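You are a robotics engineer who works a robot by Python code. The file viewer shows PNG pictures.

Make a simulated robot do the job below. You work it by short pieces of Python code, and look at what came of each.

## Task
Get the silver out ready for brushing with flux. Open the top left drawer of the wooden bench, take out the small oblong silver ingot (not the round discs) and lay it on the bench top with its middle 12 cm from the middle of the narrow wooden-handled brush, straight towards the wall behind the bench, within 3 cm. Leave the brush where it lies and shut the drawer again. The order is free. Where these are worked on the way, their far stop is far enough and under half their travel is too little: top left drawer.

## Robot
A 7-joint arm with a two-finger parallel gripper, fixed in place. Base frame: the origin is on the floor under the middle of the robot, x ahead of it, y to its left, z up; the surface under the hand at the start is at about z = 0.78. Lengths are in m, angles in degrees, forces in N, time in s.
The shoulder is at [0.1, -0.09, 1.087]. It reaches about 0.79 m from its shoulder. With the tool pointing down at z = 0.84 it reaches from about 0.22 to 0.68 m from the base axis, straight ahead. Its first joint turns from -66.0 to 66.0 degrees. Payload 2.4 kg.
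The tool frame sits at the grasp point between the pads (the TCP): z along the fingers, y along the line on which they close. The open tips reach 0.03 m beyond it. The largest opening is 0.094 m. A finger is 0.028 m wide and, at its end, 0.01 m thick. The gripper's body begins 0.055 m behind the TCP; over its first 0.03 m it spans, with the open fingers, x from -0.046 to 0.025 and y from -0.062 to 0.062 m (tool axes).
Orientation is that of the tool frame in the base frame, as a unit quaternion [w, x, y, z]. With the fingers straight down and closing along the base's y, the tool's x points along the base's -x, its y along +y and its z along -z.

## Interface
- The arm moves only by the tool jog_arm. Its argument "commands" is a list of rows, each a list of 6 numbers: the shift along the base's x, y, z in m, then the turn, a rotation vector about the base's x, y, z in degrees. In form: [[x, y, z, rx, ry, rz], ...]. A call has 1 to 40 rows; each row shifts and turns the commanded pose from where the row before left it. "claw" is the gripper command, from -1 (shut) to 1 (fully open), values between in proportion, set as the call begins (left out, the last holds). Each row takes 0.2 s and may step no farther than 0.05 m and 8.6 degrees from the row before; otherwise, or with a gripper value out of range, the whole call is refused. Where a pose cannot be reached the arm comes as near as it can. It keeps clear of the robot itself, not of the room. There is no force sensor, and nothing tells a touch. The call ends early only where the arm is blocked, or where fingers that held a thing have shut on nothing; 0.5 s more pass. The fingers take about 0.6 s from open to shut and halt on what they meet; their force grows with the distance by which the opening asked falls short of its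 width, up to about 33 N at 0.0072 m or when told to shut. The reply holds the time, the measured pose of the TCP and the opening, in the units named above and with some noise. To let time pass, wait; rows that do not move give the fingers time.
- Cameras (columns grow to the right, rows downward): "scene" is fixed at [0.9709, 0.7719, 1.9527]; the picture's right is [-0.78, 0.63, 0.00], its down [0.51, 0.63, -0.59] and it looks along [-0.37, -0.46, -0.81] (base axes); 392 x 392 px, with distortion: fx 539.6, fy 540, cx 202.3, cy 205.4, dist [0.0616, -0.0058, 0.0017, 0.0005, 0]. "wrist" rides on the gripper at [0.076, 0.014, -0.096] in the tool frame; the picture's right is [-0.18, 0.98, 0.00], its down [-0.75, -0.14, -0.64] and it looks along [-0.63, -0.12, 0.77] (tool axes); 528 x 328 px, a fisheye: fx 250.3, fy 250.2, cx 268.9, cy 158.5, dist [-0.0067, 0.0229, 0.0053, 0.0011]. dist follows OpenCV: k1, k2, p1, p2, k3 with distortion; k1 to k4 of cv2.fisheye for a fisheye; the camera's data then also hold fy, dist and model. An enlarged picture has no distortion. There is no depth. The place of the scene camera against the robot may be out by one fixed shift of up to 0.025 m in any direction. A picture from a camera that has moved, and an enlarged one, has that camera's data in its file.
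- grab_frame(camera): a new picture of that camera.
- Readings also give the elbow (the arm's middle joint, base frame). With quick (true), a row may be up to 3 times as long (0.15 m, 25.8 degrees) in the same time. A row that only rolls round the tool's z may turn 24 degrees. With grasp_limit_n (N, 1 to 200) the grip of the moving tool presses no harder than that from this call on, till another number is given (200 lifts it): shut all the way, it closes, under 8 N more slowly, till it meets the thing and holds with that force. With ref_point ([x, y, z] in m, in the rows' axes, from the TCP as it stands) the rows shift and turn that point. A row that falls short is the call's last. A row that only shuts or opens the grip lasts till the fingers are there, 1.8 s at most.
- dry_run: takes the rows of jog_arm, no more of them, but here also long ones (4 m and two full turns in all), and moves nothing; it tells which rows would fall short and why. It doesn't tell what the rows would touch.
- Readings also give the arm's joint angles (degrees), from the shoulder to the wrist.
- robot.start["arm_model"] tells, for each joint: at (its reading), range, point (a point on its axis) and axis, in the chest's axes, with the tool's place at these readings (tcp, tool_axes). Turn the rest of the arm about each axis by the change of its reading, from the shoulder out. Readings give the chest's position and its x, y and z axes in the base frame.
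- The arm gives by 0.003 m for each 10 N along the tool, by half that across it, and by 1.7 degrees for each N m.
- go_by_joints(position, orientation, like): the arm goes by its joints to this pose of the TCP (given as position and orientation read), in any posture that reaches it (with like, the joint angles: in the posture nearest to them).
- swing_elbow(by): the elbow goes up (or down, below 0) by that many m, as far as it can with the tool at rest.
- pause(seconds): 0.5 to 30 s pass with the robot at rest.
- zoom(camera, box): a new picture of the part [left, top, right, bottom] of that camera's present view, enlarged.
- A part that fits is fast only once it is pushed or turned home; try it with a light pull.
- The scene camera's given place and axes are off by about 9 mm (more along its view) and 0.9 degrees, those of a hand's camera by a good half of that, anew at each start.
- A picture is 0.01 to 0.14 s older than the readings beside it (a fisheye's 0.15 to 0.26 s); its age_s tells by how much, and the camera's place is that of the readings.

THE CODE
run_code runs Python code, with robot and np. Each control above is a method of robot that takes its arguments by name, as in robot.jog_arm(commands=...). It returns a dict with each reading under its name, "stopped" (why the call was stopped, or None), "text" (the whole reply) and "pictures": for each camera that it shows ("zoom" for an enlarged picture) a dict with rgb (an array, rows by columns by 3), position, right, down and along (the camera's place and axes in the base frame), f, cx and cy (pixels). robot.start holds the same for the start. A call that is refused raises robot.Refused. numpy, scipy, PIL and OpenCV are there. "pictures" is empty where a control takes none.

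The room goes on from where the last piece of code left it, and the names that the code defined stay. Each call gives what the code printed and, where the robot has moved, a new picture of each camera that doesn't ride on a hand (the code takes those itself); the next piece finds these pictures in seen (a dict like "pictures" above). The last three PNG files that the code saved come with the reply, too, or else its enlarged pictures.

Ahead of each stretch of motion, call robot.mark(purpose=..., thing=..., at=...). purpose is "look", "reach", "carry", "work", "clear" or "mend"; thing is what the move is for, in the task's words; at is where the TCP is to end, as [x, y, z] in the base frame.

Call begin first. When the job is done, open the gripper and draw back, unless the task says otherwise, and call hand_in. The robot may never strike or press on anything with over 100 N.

Request:
begin()

```text
The code runs in /workdir/runs/start0.
t: 0.0
position: [0.3858, -0.143, 0.9757]
orientation: [0.0, 0.001, 1.0, 0.0]
gripper_width: 0.0937
joint angles: [42.0, -31.4, 19.8, 127.4, 0.0, 32.8, -10.6]
elbow: [0.2227, -0.112, 1.386]
chest position: [0.0, 0.0002, 1.1183]
chest axes: [[1.0, 0.0, 0.0], [0.0, 1.0, 0.0], [0.0, 0.0, 1.0]]
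at 0 s; pictures: scene
```

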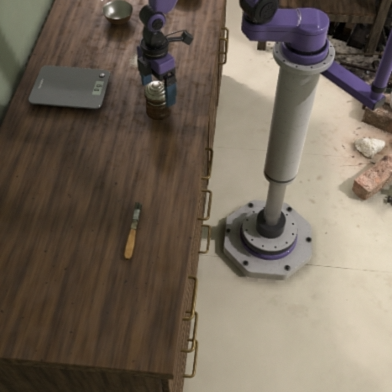

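```python
from PIL import Image
import json
s=robot.start
for k,v in s.items():
    if k!='pictures': print(k, v)
for k,p in s['pictures'].items():
    print(k,{a:b for a,b in p.items() if a!='rgb'})
w=robot.grab_frame(camera='wrist')
p=w['pictures']['wrist']
print({a:b for a,b in p.items() if a!='rgb'})
Image.fromarray(p['rgb']).resize((1056,656),Image.LANCZOS).save('w0.png')
w0=p
sc=robot.grab_frame(camera='scene')['pictures']['scene']
Image.fromarray(sc['rgb']).resize((1176,1176),Image.LANCZOS).save('s0.png')
```

```text
stopped None
text t: 0.0
position: [0.3858, -0.143, 0.9757]
orientation: [0.0, 0.001, 1.0, 0.0]
gripper_width: 0.0937
joint angles: [42.0, -31.4, 19.8, 127.4, 0.0, 32.8, -10.6]
elbow: [0.2227, -0.112, 1.386]
chest position: [0.0, 0.0002, 1.1183]
chest axes: [[1.0, 0.0, 0.0], [0.0, 1.0, 0.0], [0.0, 0.0, 1.0]]
t 0.0
position [0.3858, -0.143, 0.9757]
orientation [0.0, 0.001, 1.0, 0.0]
gripper_width 0.0937
joint angles [42.0, -31.4, 19.8, 127.4, 0.0, 32.8, -10.6]
elbow [0.2227, -0.112, 1.386]
chest position [0.0, 0.0002, 1.1183]
chest axes [[1.0, 0.0, 0.0], [0.0, 1.0, 0.0], [0.0, 0.0, 1.0]]
arm_model {'at': [41.98, -31.4, 19.83, 127.4, -0.01, 32.77, -10.58], 'range': [[-64.0, 64.0], [-129.0, 129.0], [-84.0, 118.0], [2.0, 147.0], [-164.0, 164.0], [-115.0, 115.0], [-172.0, 172.0]], 'point': [[0.0, 0.0, -0.113], [0.0996, -0.0896, -0.033], [0.0996, -0.0896, 0.0], [0.2212, -0.1124, 0.2649], [0.2889, -0.125, 0.2069], [0.3861, -0.1432, 0.0532], [0.3861, -0.1432, -0.0098]], 'axis': [[0.0, 0.0, -1.0], [0.0, 0.0, -1.0], [0.1837, 0.983, 0.0], [0.1837, 0.983, 0.0], [0.532, -0.0994, -0.8409], [0.1835, 0.983, -0.0001], [-0.0001, -0.0001, -1.0]], 'slides': [False, False, False, False, False, False, False], 'tcp': [0.3861, -0.1432, -0.1448], 'tool_axes': [[-1.0, -0.0001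, 0.0001], [-0.0001, 1.0, -0.0001], [-0.0001, -0.0001, -1.0]]}
scene {'position': array([0.9709, 0.7719, 1.9527]), 'right': array([-0.7768,  0.6297,  0.    ]), 'down': array([ 0.5083,  0.6271, -0.5902]), 'along': array([-0.3716, -0.4585, -0.8073]), 'f': 539.6, 'cx': 202.3, 'cy': 205.4, 'fy': 540.0, 'dist': array([ 0.0616, -0.0058,  0.0017,  0.0005,  0.    ]), 'model': 'radial', 'age_s': 0.127}
wrist {'position': array([ 0.3092, -0.1282,  1.0713]), 'right': array([0.1839, 0.9829, 0.0011]), 'down': array([ 0.7536, -0.1418,  0.6418]), 'along': array([ 0.631 , -0.1172, -0.7669]), 'f': 250.3, 'cx': 268.9, 'cy': 158.5, 'fy': 250.2, 'dist': array([-0.0067,  0.0229,  0.0053,  0.0011]), 'model': 'fisheye', 'age_s': 0.241}
{'position': array([ 0.3092, -0.1282,  1.0713]), 'right': array([0.1839, 0.9829, 0.0011]), 'down': array([ 0.7536, -0.1418,  0.6418]), 'along': array([ 0.631 , -0.1172, -0.7669]), 'f': 250.3, 'cx': 268.9, 'cy': 158.5, 'fy': 250.2, 'dist': array([-0.0067,  0.0229,  0.0053,  0.0011]), 'model': 'fisheye', 'age_s': 0.241}
at 0 s; pictures: w0.png, s0.png
```

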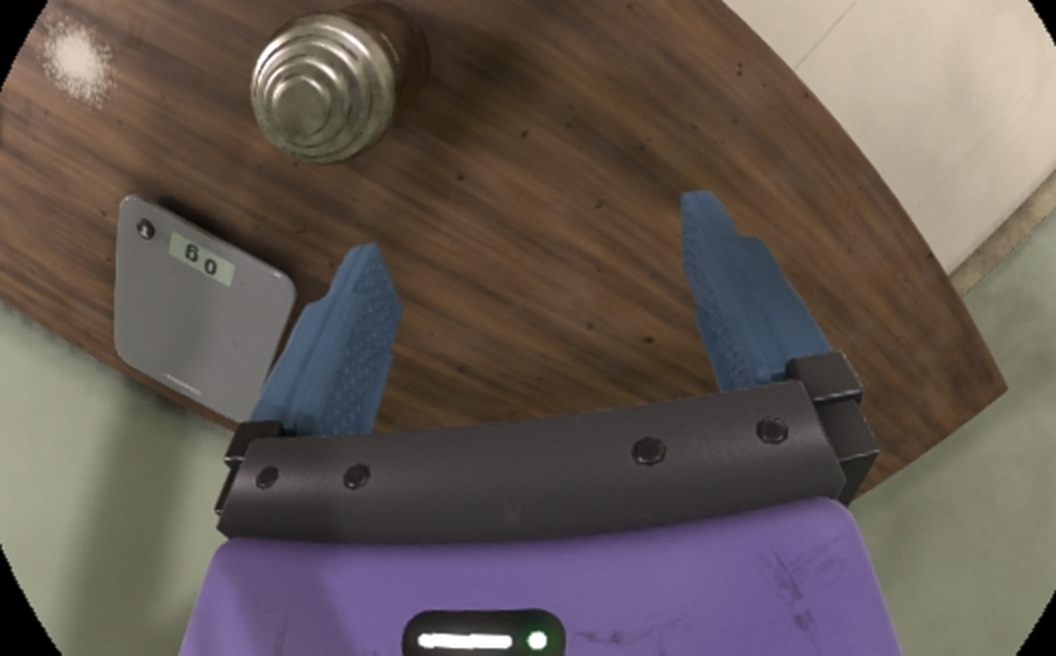

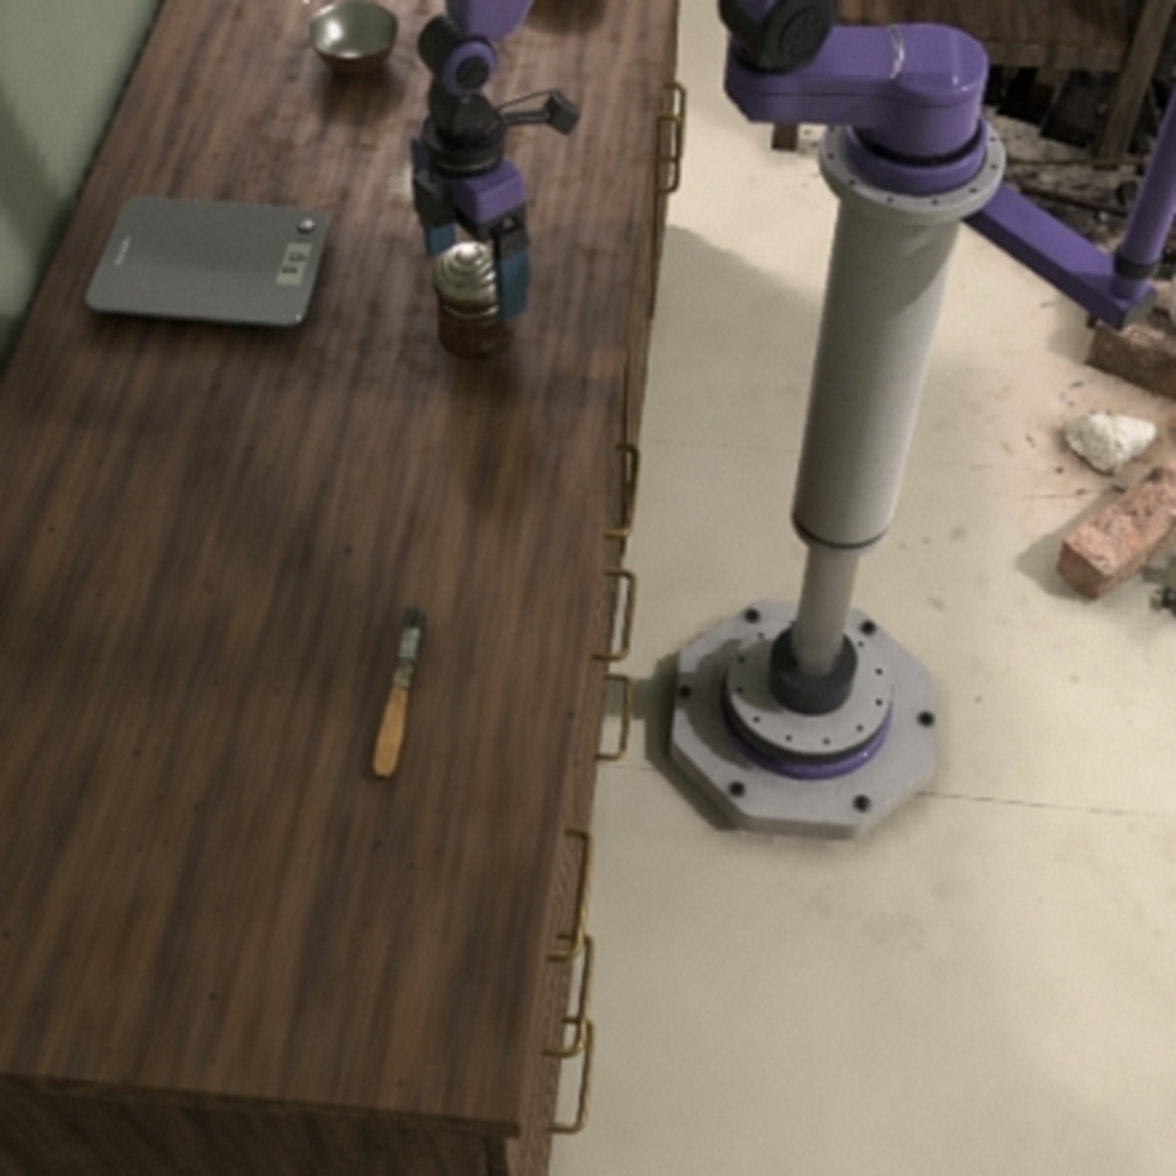

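```python
import cv2
from scipy.spatial.transform import Rotation as Rot
np.set_printoptions(precision=4,suppress=True)
def ray(p,u,v):
    K=np.array([[p['f'],0,p['cx']],[0,p.get('fy',p['f']),p['cy']],[0,0,1.]])
    pt=np.array([[[u,v]]],float)
    if p.get('model')=='fisheye':
        xd,yd=(u-p['cx'])/K[0,0],(v-p['cy'])/K[1,1]
        td=np.hypot(xd,yd); th=td; k=p['dist']
        for i in range(30):
            th=td/(1+k[0]*th**2+k[1]*th**4+k[2]*th**6+k[3]*th**8)
        d=np.array([np.sin(th)*xd/td,np.sin(th)*yd/td,np.cos(th)])
    elif 'dist' in p and p['dist'] is not None:
        x,y=cv2.undistortPoints(pt,K,np.array(p['dist'],float))[0,0]; d=np.array([x,y,1])
    else:
        d=np.array([(u-p['cx'])/K[0,0],(v-p['cy'])/K[1,1],1])
    r=d[0]*np.array(p['right'])+d[1]*np.array(p['down'])+d[2]*np.array(p['along'])
    return r/np.linalg.norm(r)
def onz(p,u,v,z):
    r=ray(p,u,v); o=np.array(p['position']); return o+r*(z-o[2])/r[2]
def proj(p,X):
    d=np.array(X)-np.array(p['position'])
    c=np.array([d@p['right'],d@p['down'],d@p['along']])
    if p.get('model')=='fisheye':
        r=np.hypot(c[0],c[1]); th=np.arctan2(r,c[2]);k=p['dist']
        td=th*(1+k[0]*th**2+k[1]*th**4+k[2]*th**6+k[3]*th**8)
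        x,y=c[0]/r*td,c[1]/r*td
    else:
        x,y=c[0]/c[2],c[1]/c[2]
        if p.get('dist') is not None:
            k1,k2,p1,p2,k3=p['dist'];r2=x*x+y*y;a=1+k1*r2+k2*r2*r2+k3*r2**3
            x,y=x*a+2*p1*x*y+p2*(r2+2*x*x),y*a+p1*(r2+2*y*y)+2*p2*x*y
    return np.array([p['f']*x+p['cx'],p.get('fy',p['f'])*y+p['cy']])
def up(u,v,k=3): return ((u+.5)/k-.5,(v+.5)/k-.5)
for n,(u,v) in dict(corner=(517,1122),e1=(570,760),e2=(620,380),e3=(665,50),end2=(10,1075),back1=(10,370),back2=(160,5),b0=(385,775),b1=(415,608),h0=(588,835),h1=(578,955)).items():
    print(n,onz(sc,*up(u,v),0.78))
print(proj(sc,[0,0,0])*3,proj(sc,s['position'])*3)
for n,(u,v) in dict(corner=(1007,389),e1=(725,2),e2=(870,160),e3=(865,497),bk=(2,302),bk2=(230,427)).items():
    print(n,onz(w0,*up(u,v,2),0.78))
Z={}
for n,b in dict(a=[150,265,230,392],b=[100,190,170,270],c=[170,135,240,265]).items():
    z=robot.zoom(camera='scene',box=b)['pictures']['zoom']; Z[n]=z
    print(z['rgb'].shape,{a:b for a,b in z.items() if a!='rgb'})
    Image.fromarray(z['rgb']).resize((z['rgb'].shape[1]*2,z['rgb'].shape[0]*2),Image.LANCZOS).save(f'z{n}.png')
```

```text
corner [0.7683 0.4168 0.78  ]
e1 [0.5497 0.2014 0.78  ]
e2 [ 0.236  -0.1155  0.78  ]
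e3 [-0.151 -0.504  0.78 ]
end2 [1.0351 0.1523 0.78  ]
back1 [ 0.7028 -0.5091  0.78  ]
back2 [ 0.2729 -0.9582  0.78  ]
b0 [0.6787 0.1153 0.78  ]
b1 [ 0.5596 -0.0115  0.78  ]
h0 [0.5822 0.2665 0.78  ]
h1 [0.6535 0.3433 0.78  ]
[796.6629 740.1286] [468.5426 280.9091]
corner [0.7815 0.4058 0.78  ]
e1 [ 0.3403 -0.0266  0.78  ]
e2 [0.4502 0.0826 0.78  ]
e3 [0.9795 0.2393 0.78  ]
bk [ 0.4106 -0.7808  0.78  ]
bk2 [ 0.6429 -0.5439  0.78  ]
(392, 392, 3) {'position': array([0.9709, 0.7719, 1.9527]), 'right': array([-0.7768,  0.6297,  0.    ]), 'down': array([ 0.5083,  0.6271, -0.5902]), 'along': array([-0.3716, -0.4585, -0.8073]), 'f': 1686.8, 'cx': 234.4, 'cy': -185.9, 'age_s': 0.127}
(392, 392, 3) {'position': array([0.9709, 0.7719, 1.9527]), 'right': array([-0.7768,  0.6297,  0.    ]), 'down': array([ 0.5083,  0.6271, -0.5902]), 'along': array([-0.3716, -0.4585, -0.8073]), 'f': 2648.7, 'cx': 525.6, 'cy': 75.5, 'age_s': 0.127}
(392, 392, 3) {'position': array([0.9709, 0.7719, 1.9527]), 'right': array([-0.7768,  0.6297,  0.    ]), 'down': array([ 0.5083,  0.6271, -0.5902]), 'along': array([-0.3716, -0.4585, -0.8073]), 'f': 1629.1, 'cx': 187.8, 'cy': 212.2, 'age_s': 0.127}
at 0 s; pictures: za.png, zb.png, zc.png
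```

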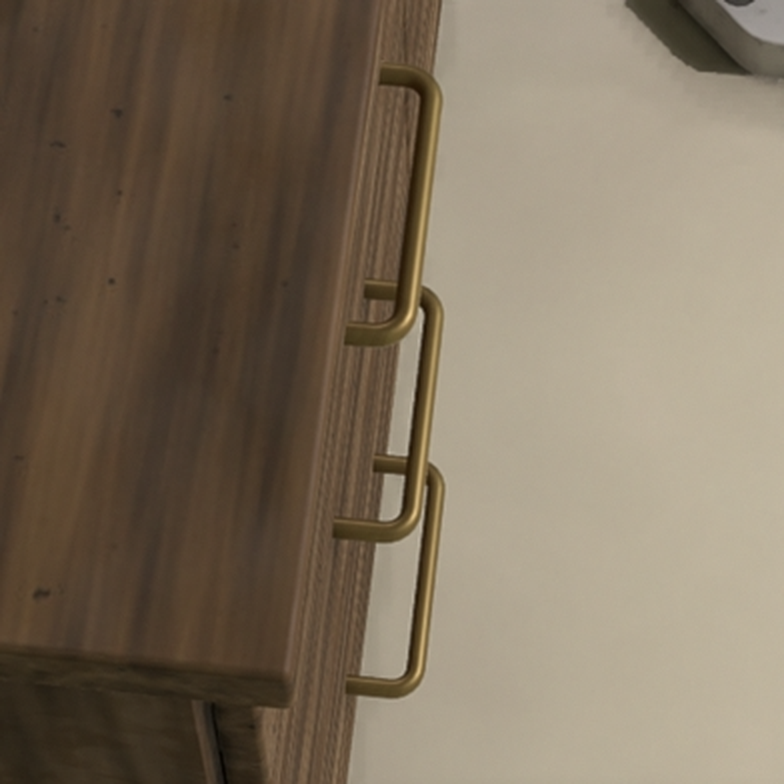

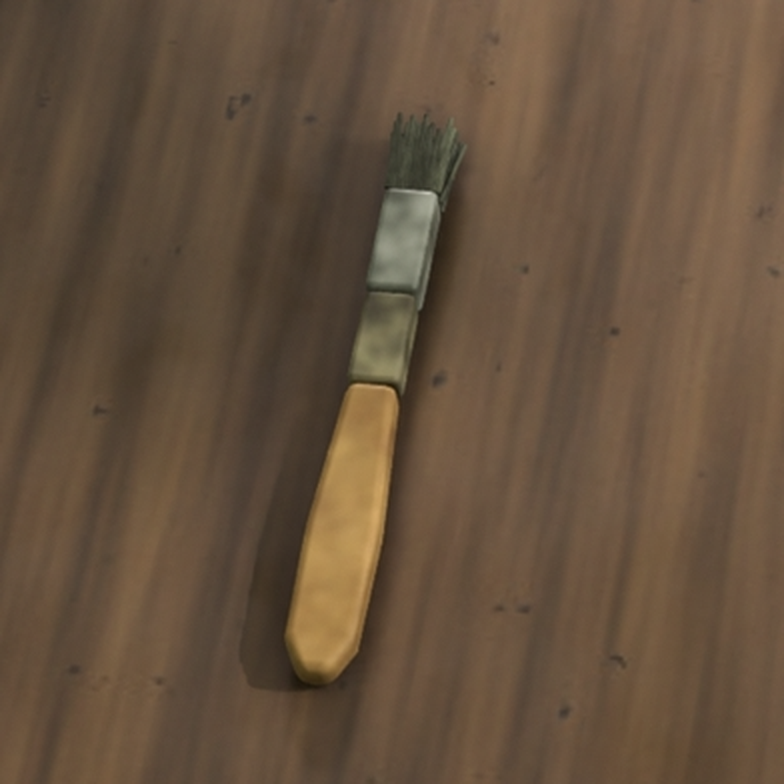

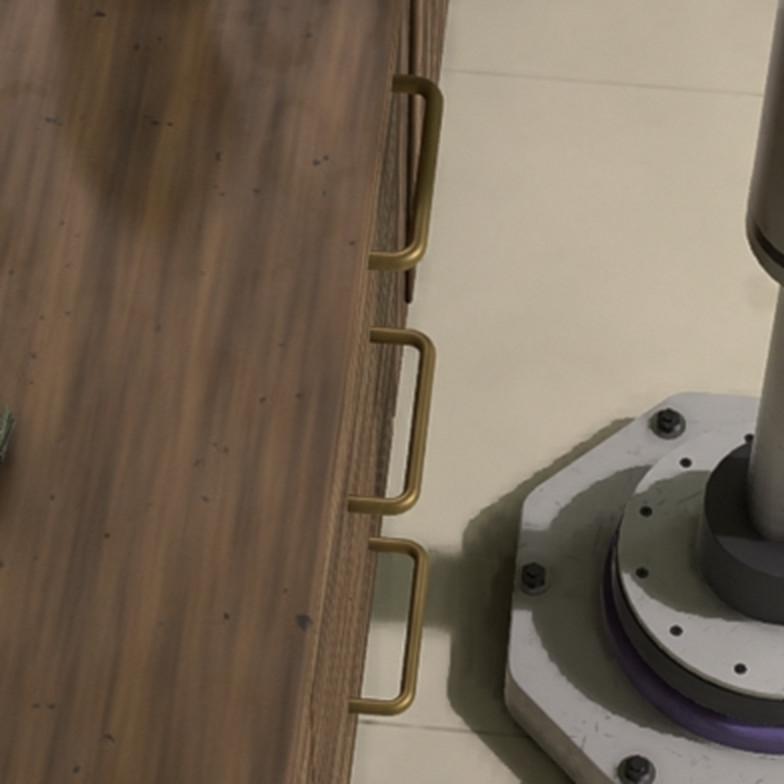

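```python
U=np.array([1,1,0])/2**.5; N=np.array([-1,1,0])/2**.5; ZZ=np.array([0,0,1.])
def B(u,n,z): return u*U+n*N+z*ZZ
def toB(X): return np.array([X@U,X@N,X[2]])
za=Z['a']
for z in (0.72,0.70,0.68,0.66):
    print(z,[toB(onz(za,*up(*q,2),z)) for q in [(390,74),(360,334),(420,205)]], [toB(onz(Z['c'],*up(*q,2),z)) for q in [(403,83),(380,261),(427,170)]])
for z in (0.52,0.48,0.44):
    print(z,[toB(onz(za,*up(*q,2),z)) for q in [(365,289),(335,528),(424,410)]])
for z in (0.3,0.25,0.2):
    print(z,[toB(onz(za,*up(*q,2),z)) for q in [(375,463),(348,684),(427,575)]])
print('edge',[toB(onz(za,*up(*q,2),.78)) for q in [(388,5),(345,330),(292,675),(5,645)]])
print('brush',[toB(onz(Z['b'],*up(*q,2),.79)) for q in [(430,122),(316,680)]])
def Rtool(pitch):  # pitch below horizontal, towards -N, tool x=-U
    a=np.radians(pitch); z=-N*np.cos(a)-ZZ*np.sin(a); x=-U
    return Rot.from_matrix(np.c_[x,np.cross(z,x),z])
def q2R(q): return Rot.from_quat([q[1],q[2],q[3],q[0]])
cur_p=np.array(s['position']); cur_R=q2R(s['orientation'])
def rows_from(poses,p0,R0):
    rows=[]
    for p,R in poses:
        rows.append(list(map(float,np.r_[p-p0,(R*R0.inv()).as_rotvec(degrees=True)]))); p0,R0=p,R
    return rows
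for pit in (20,30,40):
    r=robot.dry_run(commands=rows_from([(B(.45,-.15,.92),Rtool(60)),(B(.6,-.11,.75),Rtool(pit)),(B(.6,-.23,.68),Rtool(pit)),(B(.6,.0,.68),Rtool(pit)),(B(.6,.12,.68),Rtool(pit))],cur_p,cur_R))
    print(pit,r['text'])
print(r.keys())
```

```text
0.72 [array([ 0.5659, -0.2434,  0.72  ]), array([ 0.6817, -0.2415,  0.72  ]), array([ 0.6238, -0.2244,  0.72  ])] [array([ 0.1209, -0.2433,  0.72  ]), array([ 0.2376, -0.2429,  0.72  ]), array([ 0.1773, -0.2257,  0.72  ])]
0.7 [array([ 0.5551, -0.2451,  0.7   ]), array([ 0.6727, -0.2432,  0.7   ]), array([ 0.6139, -0.2257,  0.7   ])] [array([ 0.1028, -0.245 ,  0.7   ]), array([ 0.2215, -0.2446,  0.7   ]), array([ 0.1602, -0.2271,  0.7   ])]
0.68 [array([ 0.5443, -0.2467,  0.68  ]), array([ 0.6638, -0.2448,  0.68  ]), array([ 0.6041, -0.2271,  0.68  ])] [array([ 0.0848, -0.2467,  0.68  ]), array([ 0.2054, -0.2463,  0.68  ]), array([ 0.1431, -0.2285,  0.68  ])]
0.66 [array([ 0.5335, -0.2484,  0.66  ]), array([ 0.6549, -0.2464,  0.66  ]), array([ 0.5942, -0.2284,  0.66  ])] [array([ 0.0668, -0.2483,  0.66  ]), array([ 0.1892, -0.2479,  0.66  ]), array([ 0.126 , -0.2299,  0.66  ])]
0.52 [array([ 0.57  , -0.2583,  0.52  ]), array([ 0.6846, -0.2575,  0.52  ]), array([ 0.6258, -0.2247,  0.52  ])]
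0.48 [array([ 0.5515, -0.2616,  0.48  ]), array([ 0.6693, -0.2608,  0.48  ]), array([ 0.6089, -0.2271,  0.48  ])]
0.44 [array([ 0.533 , -0.2649,  0.44  ]), array([ 0.654, -0.264,  0.44 ]), array([ 0.5919, -0.2294,  0.44  ])]
0.3 [array([ 0.564 , -0.2594,  0.3   ]), array([ 0.679 , -0.2589,  0.3   ]), array([ 0.62  , -0.2263,  0.3   ])]
0.25 [array([ 0.5437, -0.263 ,  0.25  ]), array([ 0.6623, -0.2625,  0.25  ]), array([ 0.6015, -0.2288,  0.25  ])]
0.2 [array([ 0.5235, -0.2666,  0.2   ]), array([ 0.6456, -0.266 ,  0.2   ]), array([ 0.5829, -0.2314,  0.2   ])]
edge [array([ 0.5676, -0.2428,  0.78  ]), array([ 0.7075, -0.2424,  0.78  ]), array([ 0.8386, -0.2445,  0.78  ]), array([ 0.8386, -0.3467,  0.78  ])]
brush [array([ 0.3947, -0.399 ,  0.79  ]), array([ 0.5713, -0.3974,  0.79  ])]
20 would fall short: row 3, 4, 5 (row 3: joint 3 at its end (1 is at the shoulder); short by 0.115 m and 0.0 degrees; no clear posture reaches the last pose from here; it does with the tool turned by [20.0, 10.0, 20.0] degrees about the base axes)
30 would fall short: row 3, 4, 5 (row 3: joint 3 at its end (1 is at the shoulder); short by 0.043 m and 0.0 degrees; no clear posture reaches the last pose from here; it does with the tool turned by [23.0, 8.0, 18.0] degrees about the base axes)
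40 would fall short: row 4, 5 (row 4: joint 3 at its end (1 is at the shoulder); short by 0.082 m and 0.0 degrees; no clear posture reaches the last pose from here; it does with the tool turned by [12.0, 3.0, 8.0] degrees about the base axes)
dict_keys(['stopped', 'text', 'would fall short', 'pictures'])
at 0 s; pictures: scene
```

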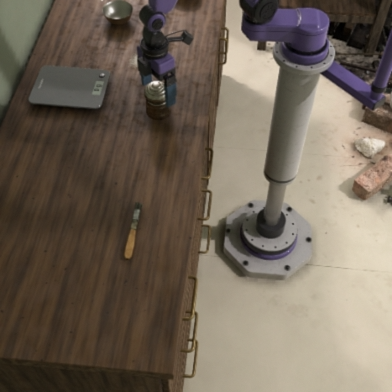

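```python
from scipy.optimize import least_squares
am=s['arm_model']; A_at=np.array(am['at']); A_rng=np.array(am['range']); A_pt=np.array(am['point']); A_ax=np.array(am['axis']); CH=np.array([0,0,1.1193])
def fk(q,full=False):
    R=np.eye(3); t=np.zeros(3); pts=[]
    for i in range(7):
        pts.append(R@A_pt[i]+t+CH)
        Ri=Rot.from_rotvec(A_ax[i]/np.linalg.norm(A_ax[i])*np.radians(q[i]-A_at[i])).as_matrix()
        t=t+R@(A_pt[i]-Ri@A_pt[i]); R=R@Ri
    p=R@np.array(am['tcp'])+t+CH; Rt=R@np.array(am['tool_axes']).T
    return (p,Rt,pts) if full else (p,Rt)
def ik(p,R,q0):
    def f(q):
        pp,RR=fk(q); return np.r_[(pp-p)*1000,(Rot.from_matrix(RR)*R.inv()).as_rotvec(degrees=True)*3,(q-q0)*0.002]
    r=least_squares(f,np.clip(q0,A_rng[:,0]+.1,A_rng[:,1]-.1),bounds=(A_rng[:,0],A_rng[:,1]),max_nfev=200)
    return r.x,np.linalg.norm(r.fun[:6])
def Rh(pitch,lean):  # lean: fingers point towards +U
    return Rtool(pitch)*Rot.from_euler('y',-lean,degrees=True)
print(toB(Rh(30,20).as_matrix()[:,2]))
for pit,ln in [(15,35),(20,30),(25,25),(25,30),(30,20),(30,25),(30,30),(35,20),(40,15)]:
    R=Rh(pit,ln)
    r=robot.dry_run(commands=rows_from([(B(.45,-.15,.92),Rh(60,ln/2)),(B(.6,-.23,.68)-0.12*R.as_matrix()[:,2],R)]+[(B(.59,n,.68),R) for n in (-.23,-.15,-.05,0,.04,.08,.12)],cur_p,cur_R))
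    print(pit,ln,r['text'])
```

```text
[ 0.342  -0.8138 -0.4698]
15 35 would fall short: row 8, 9 (row 8: joint 1, 3 at its end (1 is at the shoulder); short by 0.041 m and 0.0 degrees; no clear posture reaches the last pose from here; it does with the tool turned by [3.0, 15.0, 2.0] degrees about the base axes)
20 30 would fall short: row 8, 9 (row 8: joint 1, 3 at its end (1 is at the shoulder); short by 0.02 m and 0.0 degrees; no clear posture reaches the last pose from here; it does with the tool turned by [4.0, 14.0, 3.0] degrees about the base axes)
25 25 would fall short: row 9 (row 9: joint 1, 3 at its end (1 is at the shoulder); short by 0.041 m and 0.0 degrees; no clear posture reaches the last pose from here; it does with the tool turned by [6.0, 14.0, 3.0] degrees about the base axes)
25 30 would fall short: row 9 (row 9: joint 1, 3 at its end (1 is at the shoulder); short by 0.021 m and 0.0 degrees; no clear posture reaches the last pose from here; it does with the tool turned by [4.0, 14.0, 3.0] degrees about the base axes)
30 20 would fall short: row 9 (row 9: joint 1, 3 at its end (1 is at the shoulder); short by 0.037 m and 0.0 degrees; no clear posture reaches the last pose from here; it does with the tool turned by [7.0, 13.0, 3.0] degrees about the base axes)
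30 25 would fall short: row 9 (row 9: joint 1, 3 at its end (1 is at the shoulder); short by 0.011 m and 0.0 degrees; no clear posture reaches the last pose from here; it does with the tool turned by [6.0, 14.0, 3.0] degrees about the base axes)
30 30 every row is in reach
35 20 would fall short: row 9 (row 9: joint 1, 3 at its end (1 is at the shoulder); short by 0.006 m and 0.0 degrees; no clear posture reaches the last pose from here; it does with the tool turned by [7.0, 13.0, 3.0] degrees about the base axes)
40 15 every row is in reach
at 0 s; pictures: scene
```

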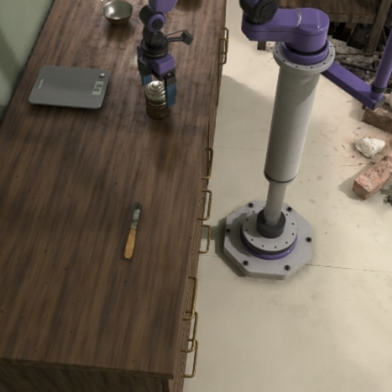

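```python
from scipy.interpolate import CubicSpline, PchipInterpolator
from scipy.spatial.transform import Slerp, RotationSpline
def plan(wps,p0=None,R0=None,vmax=0.04,wmax=7.0,minrows=3):
    p0=cur_p if p0 is None else p0; R0=cur_R if R0 is None else R0
    P=np.array([p0]+[w[0] for w in wps]); Rs=Rot.concatenate([R0]+[w[1] for w in wps])
    d=[max(np.linalg.norm(P[i+1]-P[i])/vmax,np.degrees((Rs[i+1]*Rs[i].inv()).magnitude())/wmax,1e-3) for i in range(len(P)-1)]
    t=np.r_[0,np.cumsum(d)]
    PB=np.array([toB(p) for p in P]); sp=PchipInterpolator(t,PB)
    rv=PchipInterpolator(t,(Rs*R0.inv()).as_rotvec())
    n=max(minrows,int(np.ceil(t[-1]))+1)
    while True:
        k=np.arange(n)+.5; w=np.minimum(1,np.minimum(k,n-k)/2.0); ss=np.cumsum(w)/w.sum()*t[-1]
        poses=[(B(*sp(min(x,t[-1]))),Rot.from_rotvec(rv(min(x,t[-1])))*R0) for x in ss]
        rows=np.array(rows_from(poses,p0,R0))
        if np.linalg.norm(rows[:,:3],axis=1).max()<=min(vmax*1.15,.049) and np.linalg.norm(rows[:,3:],axis=1).max()<=min(wmax*1.15,8.5): break
        n+=1
    return poses,rows.tolist()
last=s
def go(wps,claw=None,**kw):
    global cur_p,cur_R,last
    ex={k:kw.pop(k) for k in list(kw) if k in('grasp_limit_n',)}
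    poses,rows=plan(wps,**kw)
    d=robot.dry_run(commands=rows)
    if 'every row' not in d['text']:
        print('NOT MOVED',d['text']); return None
    if claw is not None: ex['claw']=claw
    r=robot.jog_arm(commands=rows,**ex); last=r
    if r['stopped']: cur_p,cur_R=np.array(r['position']),q2R(r['orientation'])
    else: cur_p,cur_R=poses[-1]
    print(len(rows),'rows;',r['text'].split('chest')[0],'stopped',r['stopped'],'B',toB(np.array(r['position'])),'err',toB(np.array(r['position'])-poses[-1][0]),(q2R(r['orientation'])*poses[-1][1].inv()).as_rotvec(degrees=True))
    return r
def wshot(name,k=2):
    p=robot.grab_frame(camera='wrist')['pictures']['wrist']
    Image.fromarray(p['rgb']).resize((528*k,328*k),Image.LANCZOS).save(name+'.png'); return p
def zshot(cam,box,name,k=2):
    z=robot.zoom(camera=cam,box=box)['pictures']['zoom']
    Image.fromarray(z['rgb']).resize((z['rgb'].shape[1]*k,z['rgb'].shape[0]*k),Image.LANCZOS).save(name+'.png'); return z
def claw_of(w): return w/0.094*2-1
RH=Rh(28,25)
pre=B(.595,-.232,.685)-0.12*RH.as_matrix()[:,2]
print(toB(pre))
robot.mark(purpose='reach',thing='top left drawer handle',at=list(map(float,pre)))
r=go([(B(.44,-.17,.90),Rh(50,15)),(pre,RH)],claw=claw_of(.045))
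w1=wshot('w1')
```

```text
[ 0.5443 -0.136   0.7361]
18 rows; t: 4.0
position: [0.4805, 0.2892, 0.7359]
orientation: [0.363, -0.423, 0.732, -0.393]
gripper_width: 0.0452
joint angles: [-4.9, -57.0, 93.4, 73.7, -94.5, 62.9, 88.4]
elbow: [0.2674, 0.2684, 1.0758]
joints allow a turn about the tool's z of: [120.0, -270.0]
 stopped None B [ 0.5443 -0.1353  0.7359] err [-0.      0.0007 -0.0002] [ 0.0845  0.1485 -0.1072]
at 4 s; pictures: scene, w1.png
```

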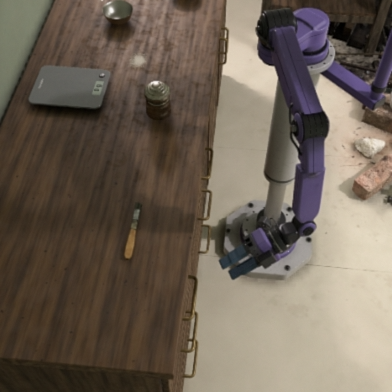

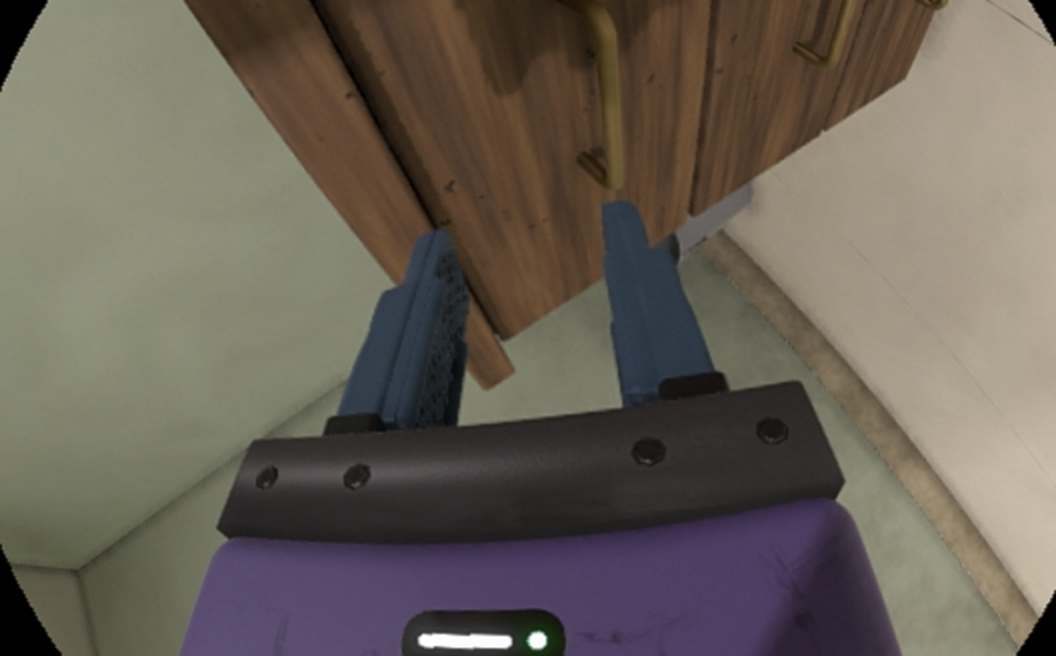

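```python
def tri(obs):
    A=np.zeros((3,3));b=np.zeros(3)
    L=[]
    for p,u,v in obs:
        r=ray(p,u,v);o=np.array(p['position']);M=np.eye(3)-np.outer(r,r);A+=M;b+=M@o;L.append((M,o))
    X=np.linalg.solve(A,b); return toB(X),[round(float(np.linalg.norm(M@(X-o))),4) for M,o in L]
def onn(p,u,v,n):
    r=ray(p,u,v); o=np.array(p['position']); return toB(o+r*(n-o@N)/(r@N))
print(toB(w1['position']))
print('corner',tri([(w0,*up(1007,389,2)),(w1,*up(487,390,2))]),tri([(za,*up(292,675,2)),(w1,*up(487,390,2))]))
print('bend far',tri([(za,*up(402,326,2)),(w1,*up(613,183,2))]))
print('bend near',tri([(za,*up(426,81,2)),(w1,*up(598,16,2))]))
for n in (-.225,-.235,-.245):
    print(n,[onn(w1,*up(*q,2),n) for q in [(607,50),(611,100),(615,170),(845,20),(835,58)]])
for n in (-.26,-.27,-.28):
    print(n,[onn(w1,*up(*q,2),n) for q in [(585,159),(800,48),(507,340),(692,213),(710,30),(825,131)]])
for n in (-.245,-.255,-.265):
    print(n,[onn(w1,*up(*q,2),n) for q in [(487,390),(515,373),(187,2),(300,165),(312,2)]])
z1=zshot('wrist',[240,0,360,120],'z1')
z2=zshot('scene',[170,210,300,340],'z2')
z3=zshot('wrist',[190,95,340,210],'z3')
```

```text
[ 0.4352 -0.0793  0.7492]
corner (array([ 0.863 , -0.2595,  0.7758]), [0.007, 0.007]) (array([ 0.8384, -0.2443,  0.7787]), [0.0004, 0.0004])
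bend far (array([ 0.6467, -0.2279,  0.6501]), [0.0027, 0.0027])
bend near (array([ 0.5369, -0.2282,  0.6531]), [0.0066, 0.0066])
-0.225 [array([ 0.5601, -0.225 ,  0.647 ]), array([ 0.5886, -0.225 ,  0.6472]), array([ 0.6376, -0.225 ,  0.6479]), array([ 0.6139, -0.225 ,  0.4449]), array([ 0.6482, -0.225 ,  0.4426])]
-0.235 [array([ 0.5687, -0.235 ,  0.6399]), array([ 0.5991, -0.235 ,  0.6401]), array([ 0.6515, -0.235 ,  0.641 ]), array([ 0.6262, -0.235 ,  0.424 ]), array([ 0.6629, -0.235 ,  0.4216])]
-0.245 [array([ 0.5773, -0.245 ,  0.6329]), array([ 0.6096, -0.245 ,  0.6331]), array([ 0.6654, -0.245 ,  0.634 ]), array([ 0.6385, -0.245 ,  0.4031]), array([ 0.6775, -0.245 ,  0.4005])]
-0.26 [array([ 0.6605, -0.26  ,  0.645 ]), array([ 0.6642, -0.26  ,  0.4354]), array([ 0.8105, -0.26  ,  0.7404]), array([ 0.8024, -0.26  ,  0.5415]), array([ 0.6086, -0.26  ,  0.5449]), array([ 0.8134, -0.26  ,  0.3348])]
-0.27 [array([ 0.6729, -0.27  ,  0.6392]), array([ 0.6769, -0.27  ,  0.418 ]), array([ 0.8313, -0.27  ,  0.7399]), array([ 0.8227, -0.27  ,  0.5301]), array([ 0.6182, -0.27  ,  0.5336]), array([ 0.8344, -0.27  ,  0.3118])]
-0.28 [array([ 0.6854, -0.28  ,  0.6335]), array([ 0.6896, -0.28  ,  0.4006]), array([ 0.852 , -0.28  ,  0.7394]), array([ 0.8431, -0.28  ,  0.5186]), array([ 0.6278, -0.28  ,  0.5223]), array([ 0.8553, -0.28  ,  0.2889])]
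-0.245 [array([ 0.8412, -0.245 ,  0.7788]), array([ 0.8441, -0.245 ,  0.7501]), array([ 0.4721, -0.245 ,  0.7736]), array([ 0.5491, -0.245 ,  0.7763]), array([ 0.4951, -0.245 ,  0.7415])]
-0.255 [array([ 0.8657, -0.255 ,  0.7806]), array([ 0.8688, -0.255 ,  0.7502]), array([ 0.4743, -0.255 ,  0.7751]), array([ 0.556 , -0.255 ,  0.7779]), array([ 0.4987, -0.255 ,  0.741 ])]
-0.265 [array([ 0.8902, -0.265 ,  0.7824]), array([ 0.8935, -0.265 ,  0.7502]), array([ 0.4765, -0.265 ,  0.7766]), array([ 0.5629, -0.265 ,  0.7795]), array([ 0.5023, -0.265 ,  0.7406])]
at 4 s; pictures: z1.png, z2.png, z3.png
```

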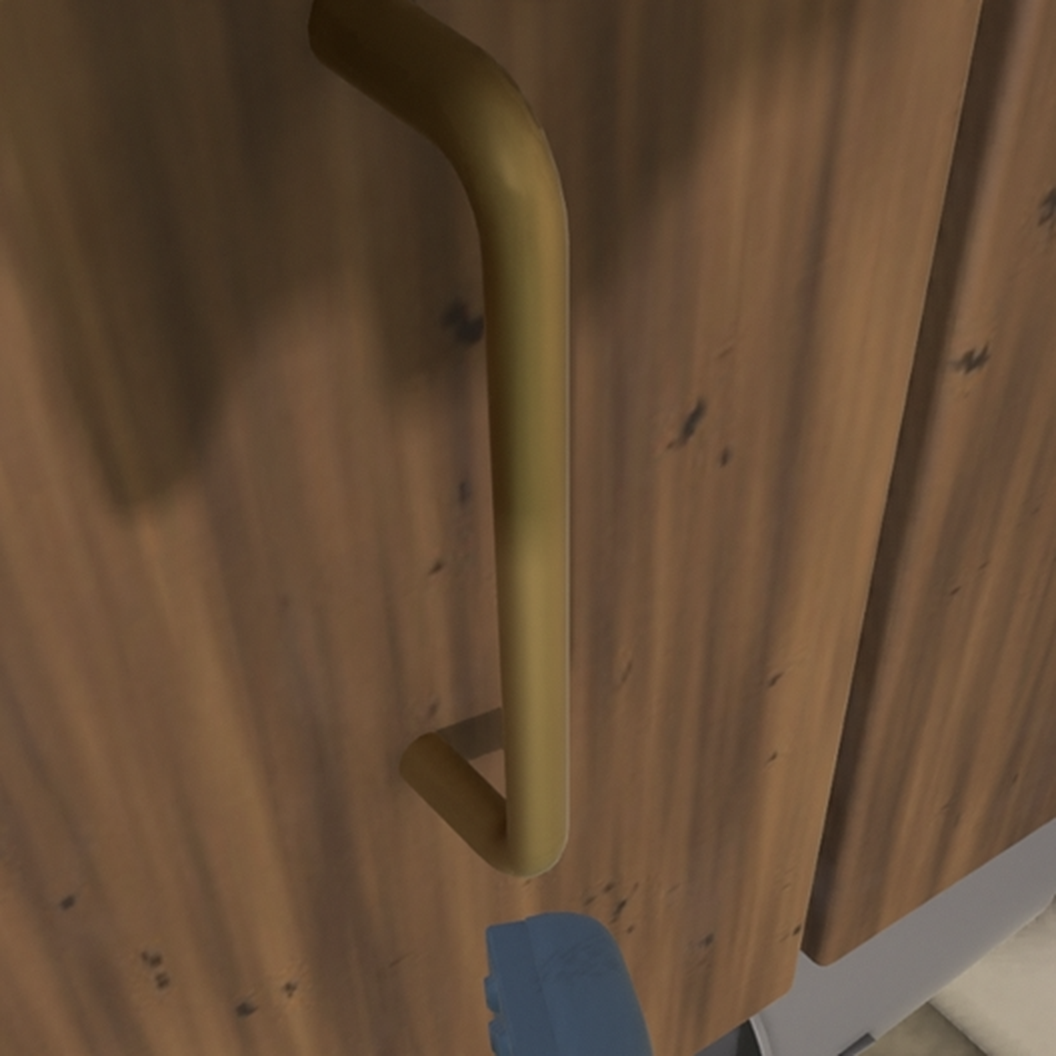

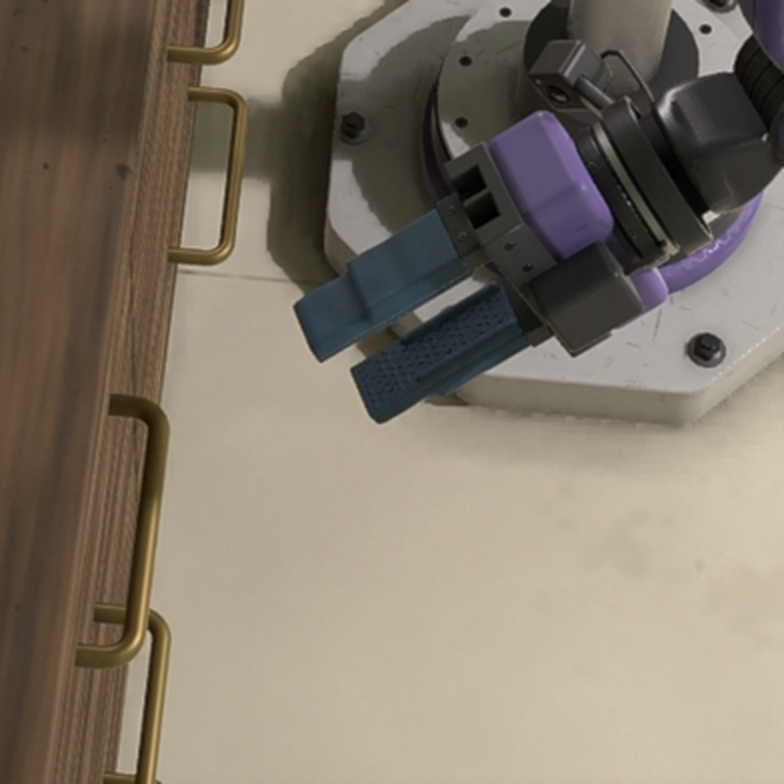

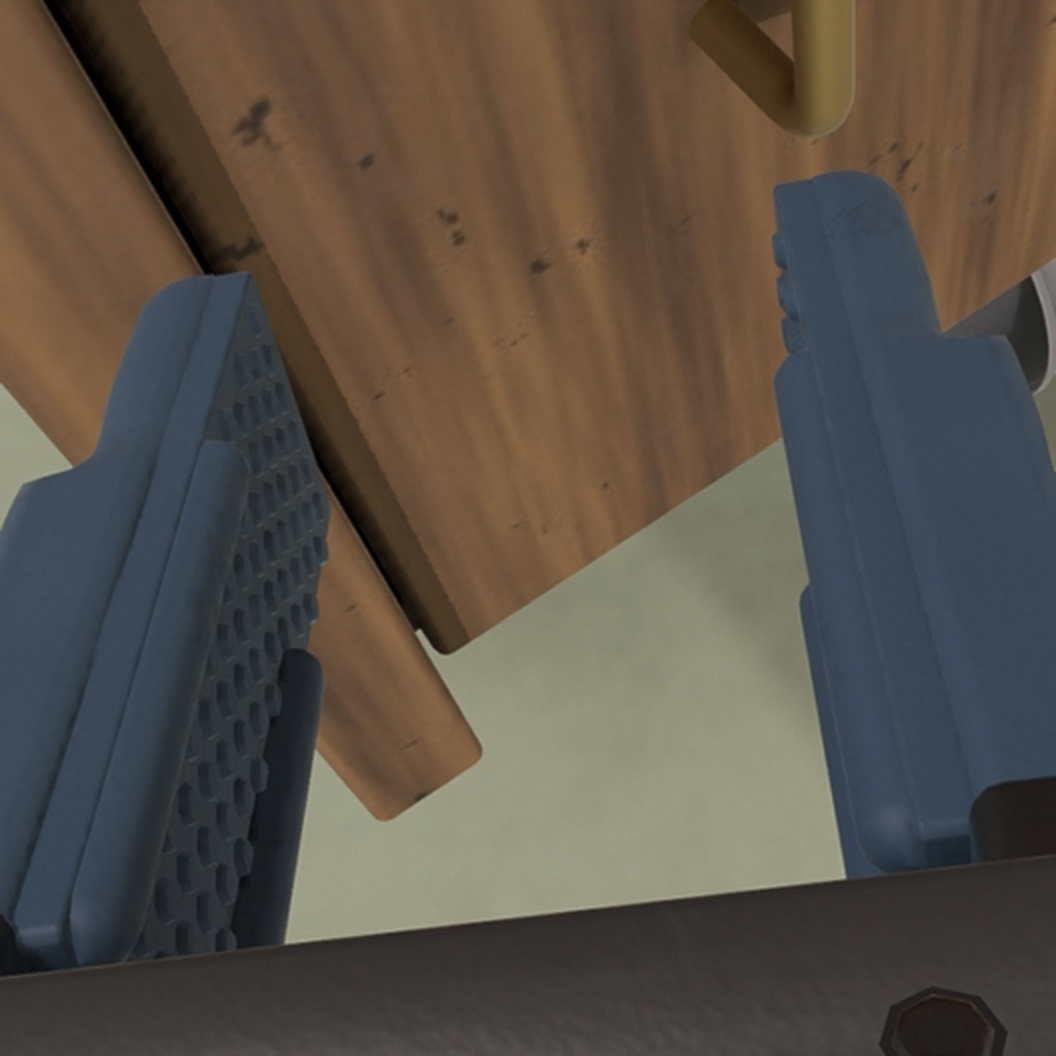

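```python
def ortho(p,u0,u1,n0,n1,z,res=0.001):
    us=np.arange(u1,u0,-res); ns=np.arange(n0,n1,res)
    uu,nn=np.meshgrid(us,ns); X=uu[...,None]*U+nn[...,None]*N+z*ZZ
    d=X-np.array(p['position']); c=[d@p['right'],d@p['down'],d@p['along']]
    if p.get('model')=='fisheye':
        r=np.hypot(c[0],c[1]); th=np.arctan2(r,c[2]);k=p['dist']
        td=th*(1+k[0]*th**2+k[1]*th**4+k[2]*th**6+k[3]*th**8); x,y=c[0]/r*td,c[1]/r*td
    else:
        x,y=c[0]/c[2],c[1]/c[2]
        if p.get('dist') is not None:
            k1,k2,p1,p2,k3=p['dist'];r2=x*x+y*y;a=1+k1*r2+k2*r2*r2+k3*r2**3
            x,y=x*a+2*p1*x*y+p2*(r2+2*x*x),y*a+p1*(r2+2*y*y)+2*p2*x*y
    return cv2.remap(p['rgb'],(p['f']*x+p['cx']).astype('f'),(p.get('fy',p['f'])*y+p['cy']).astype('f'),cv2.INTER_CUBIC)
z4=zshot('scene',[20,45,215,240],'z4',3)
oa=ortho(w0,-.1,.6,-.9,-.2,.78); ob=ortho(z4,-.1,.6,-.9,-.2,.78)
Image.fromarray(np.hstack([oa,ob])).save('o.png')
z5=zshot('scene',[200,185,325,310],'z5',2)
```

```text
at 4 s; pictures: z4.png, o.png, z5.png
```

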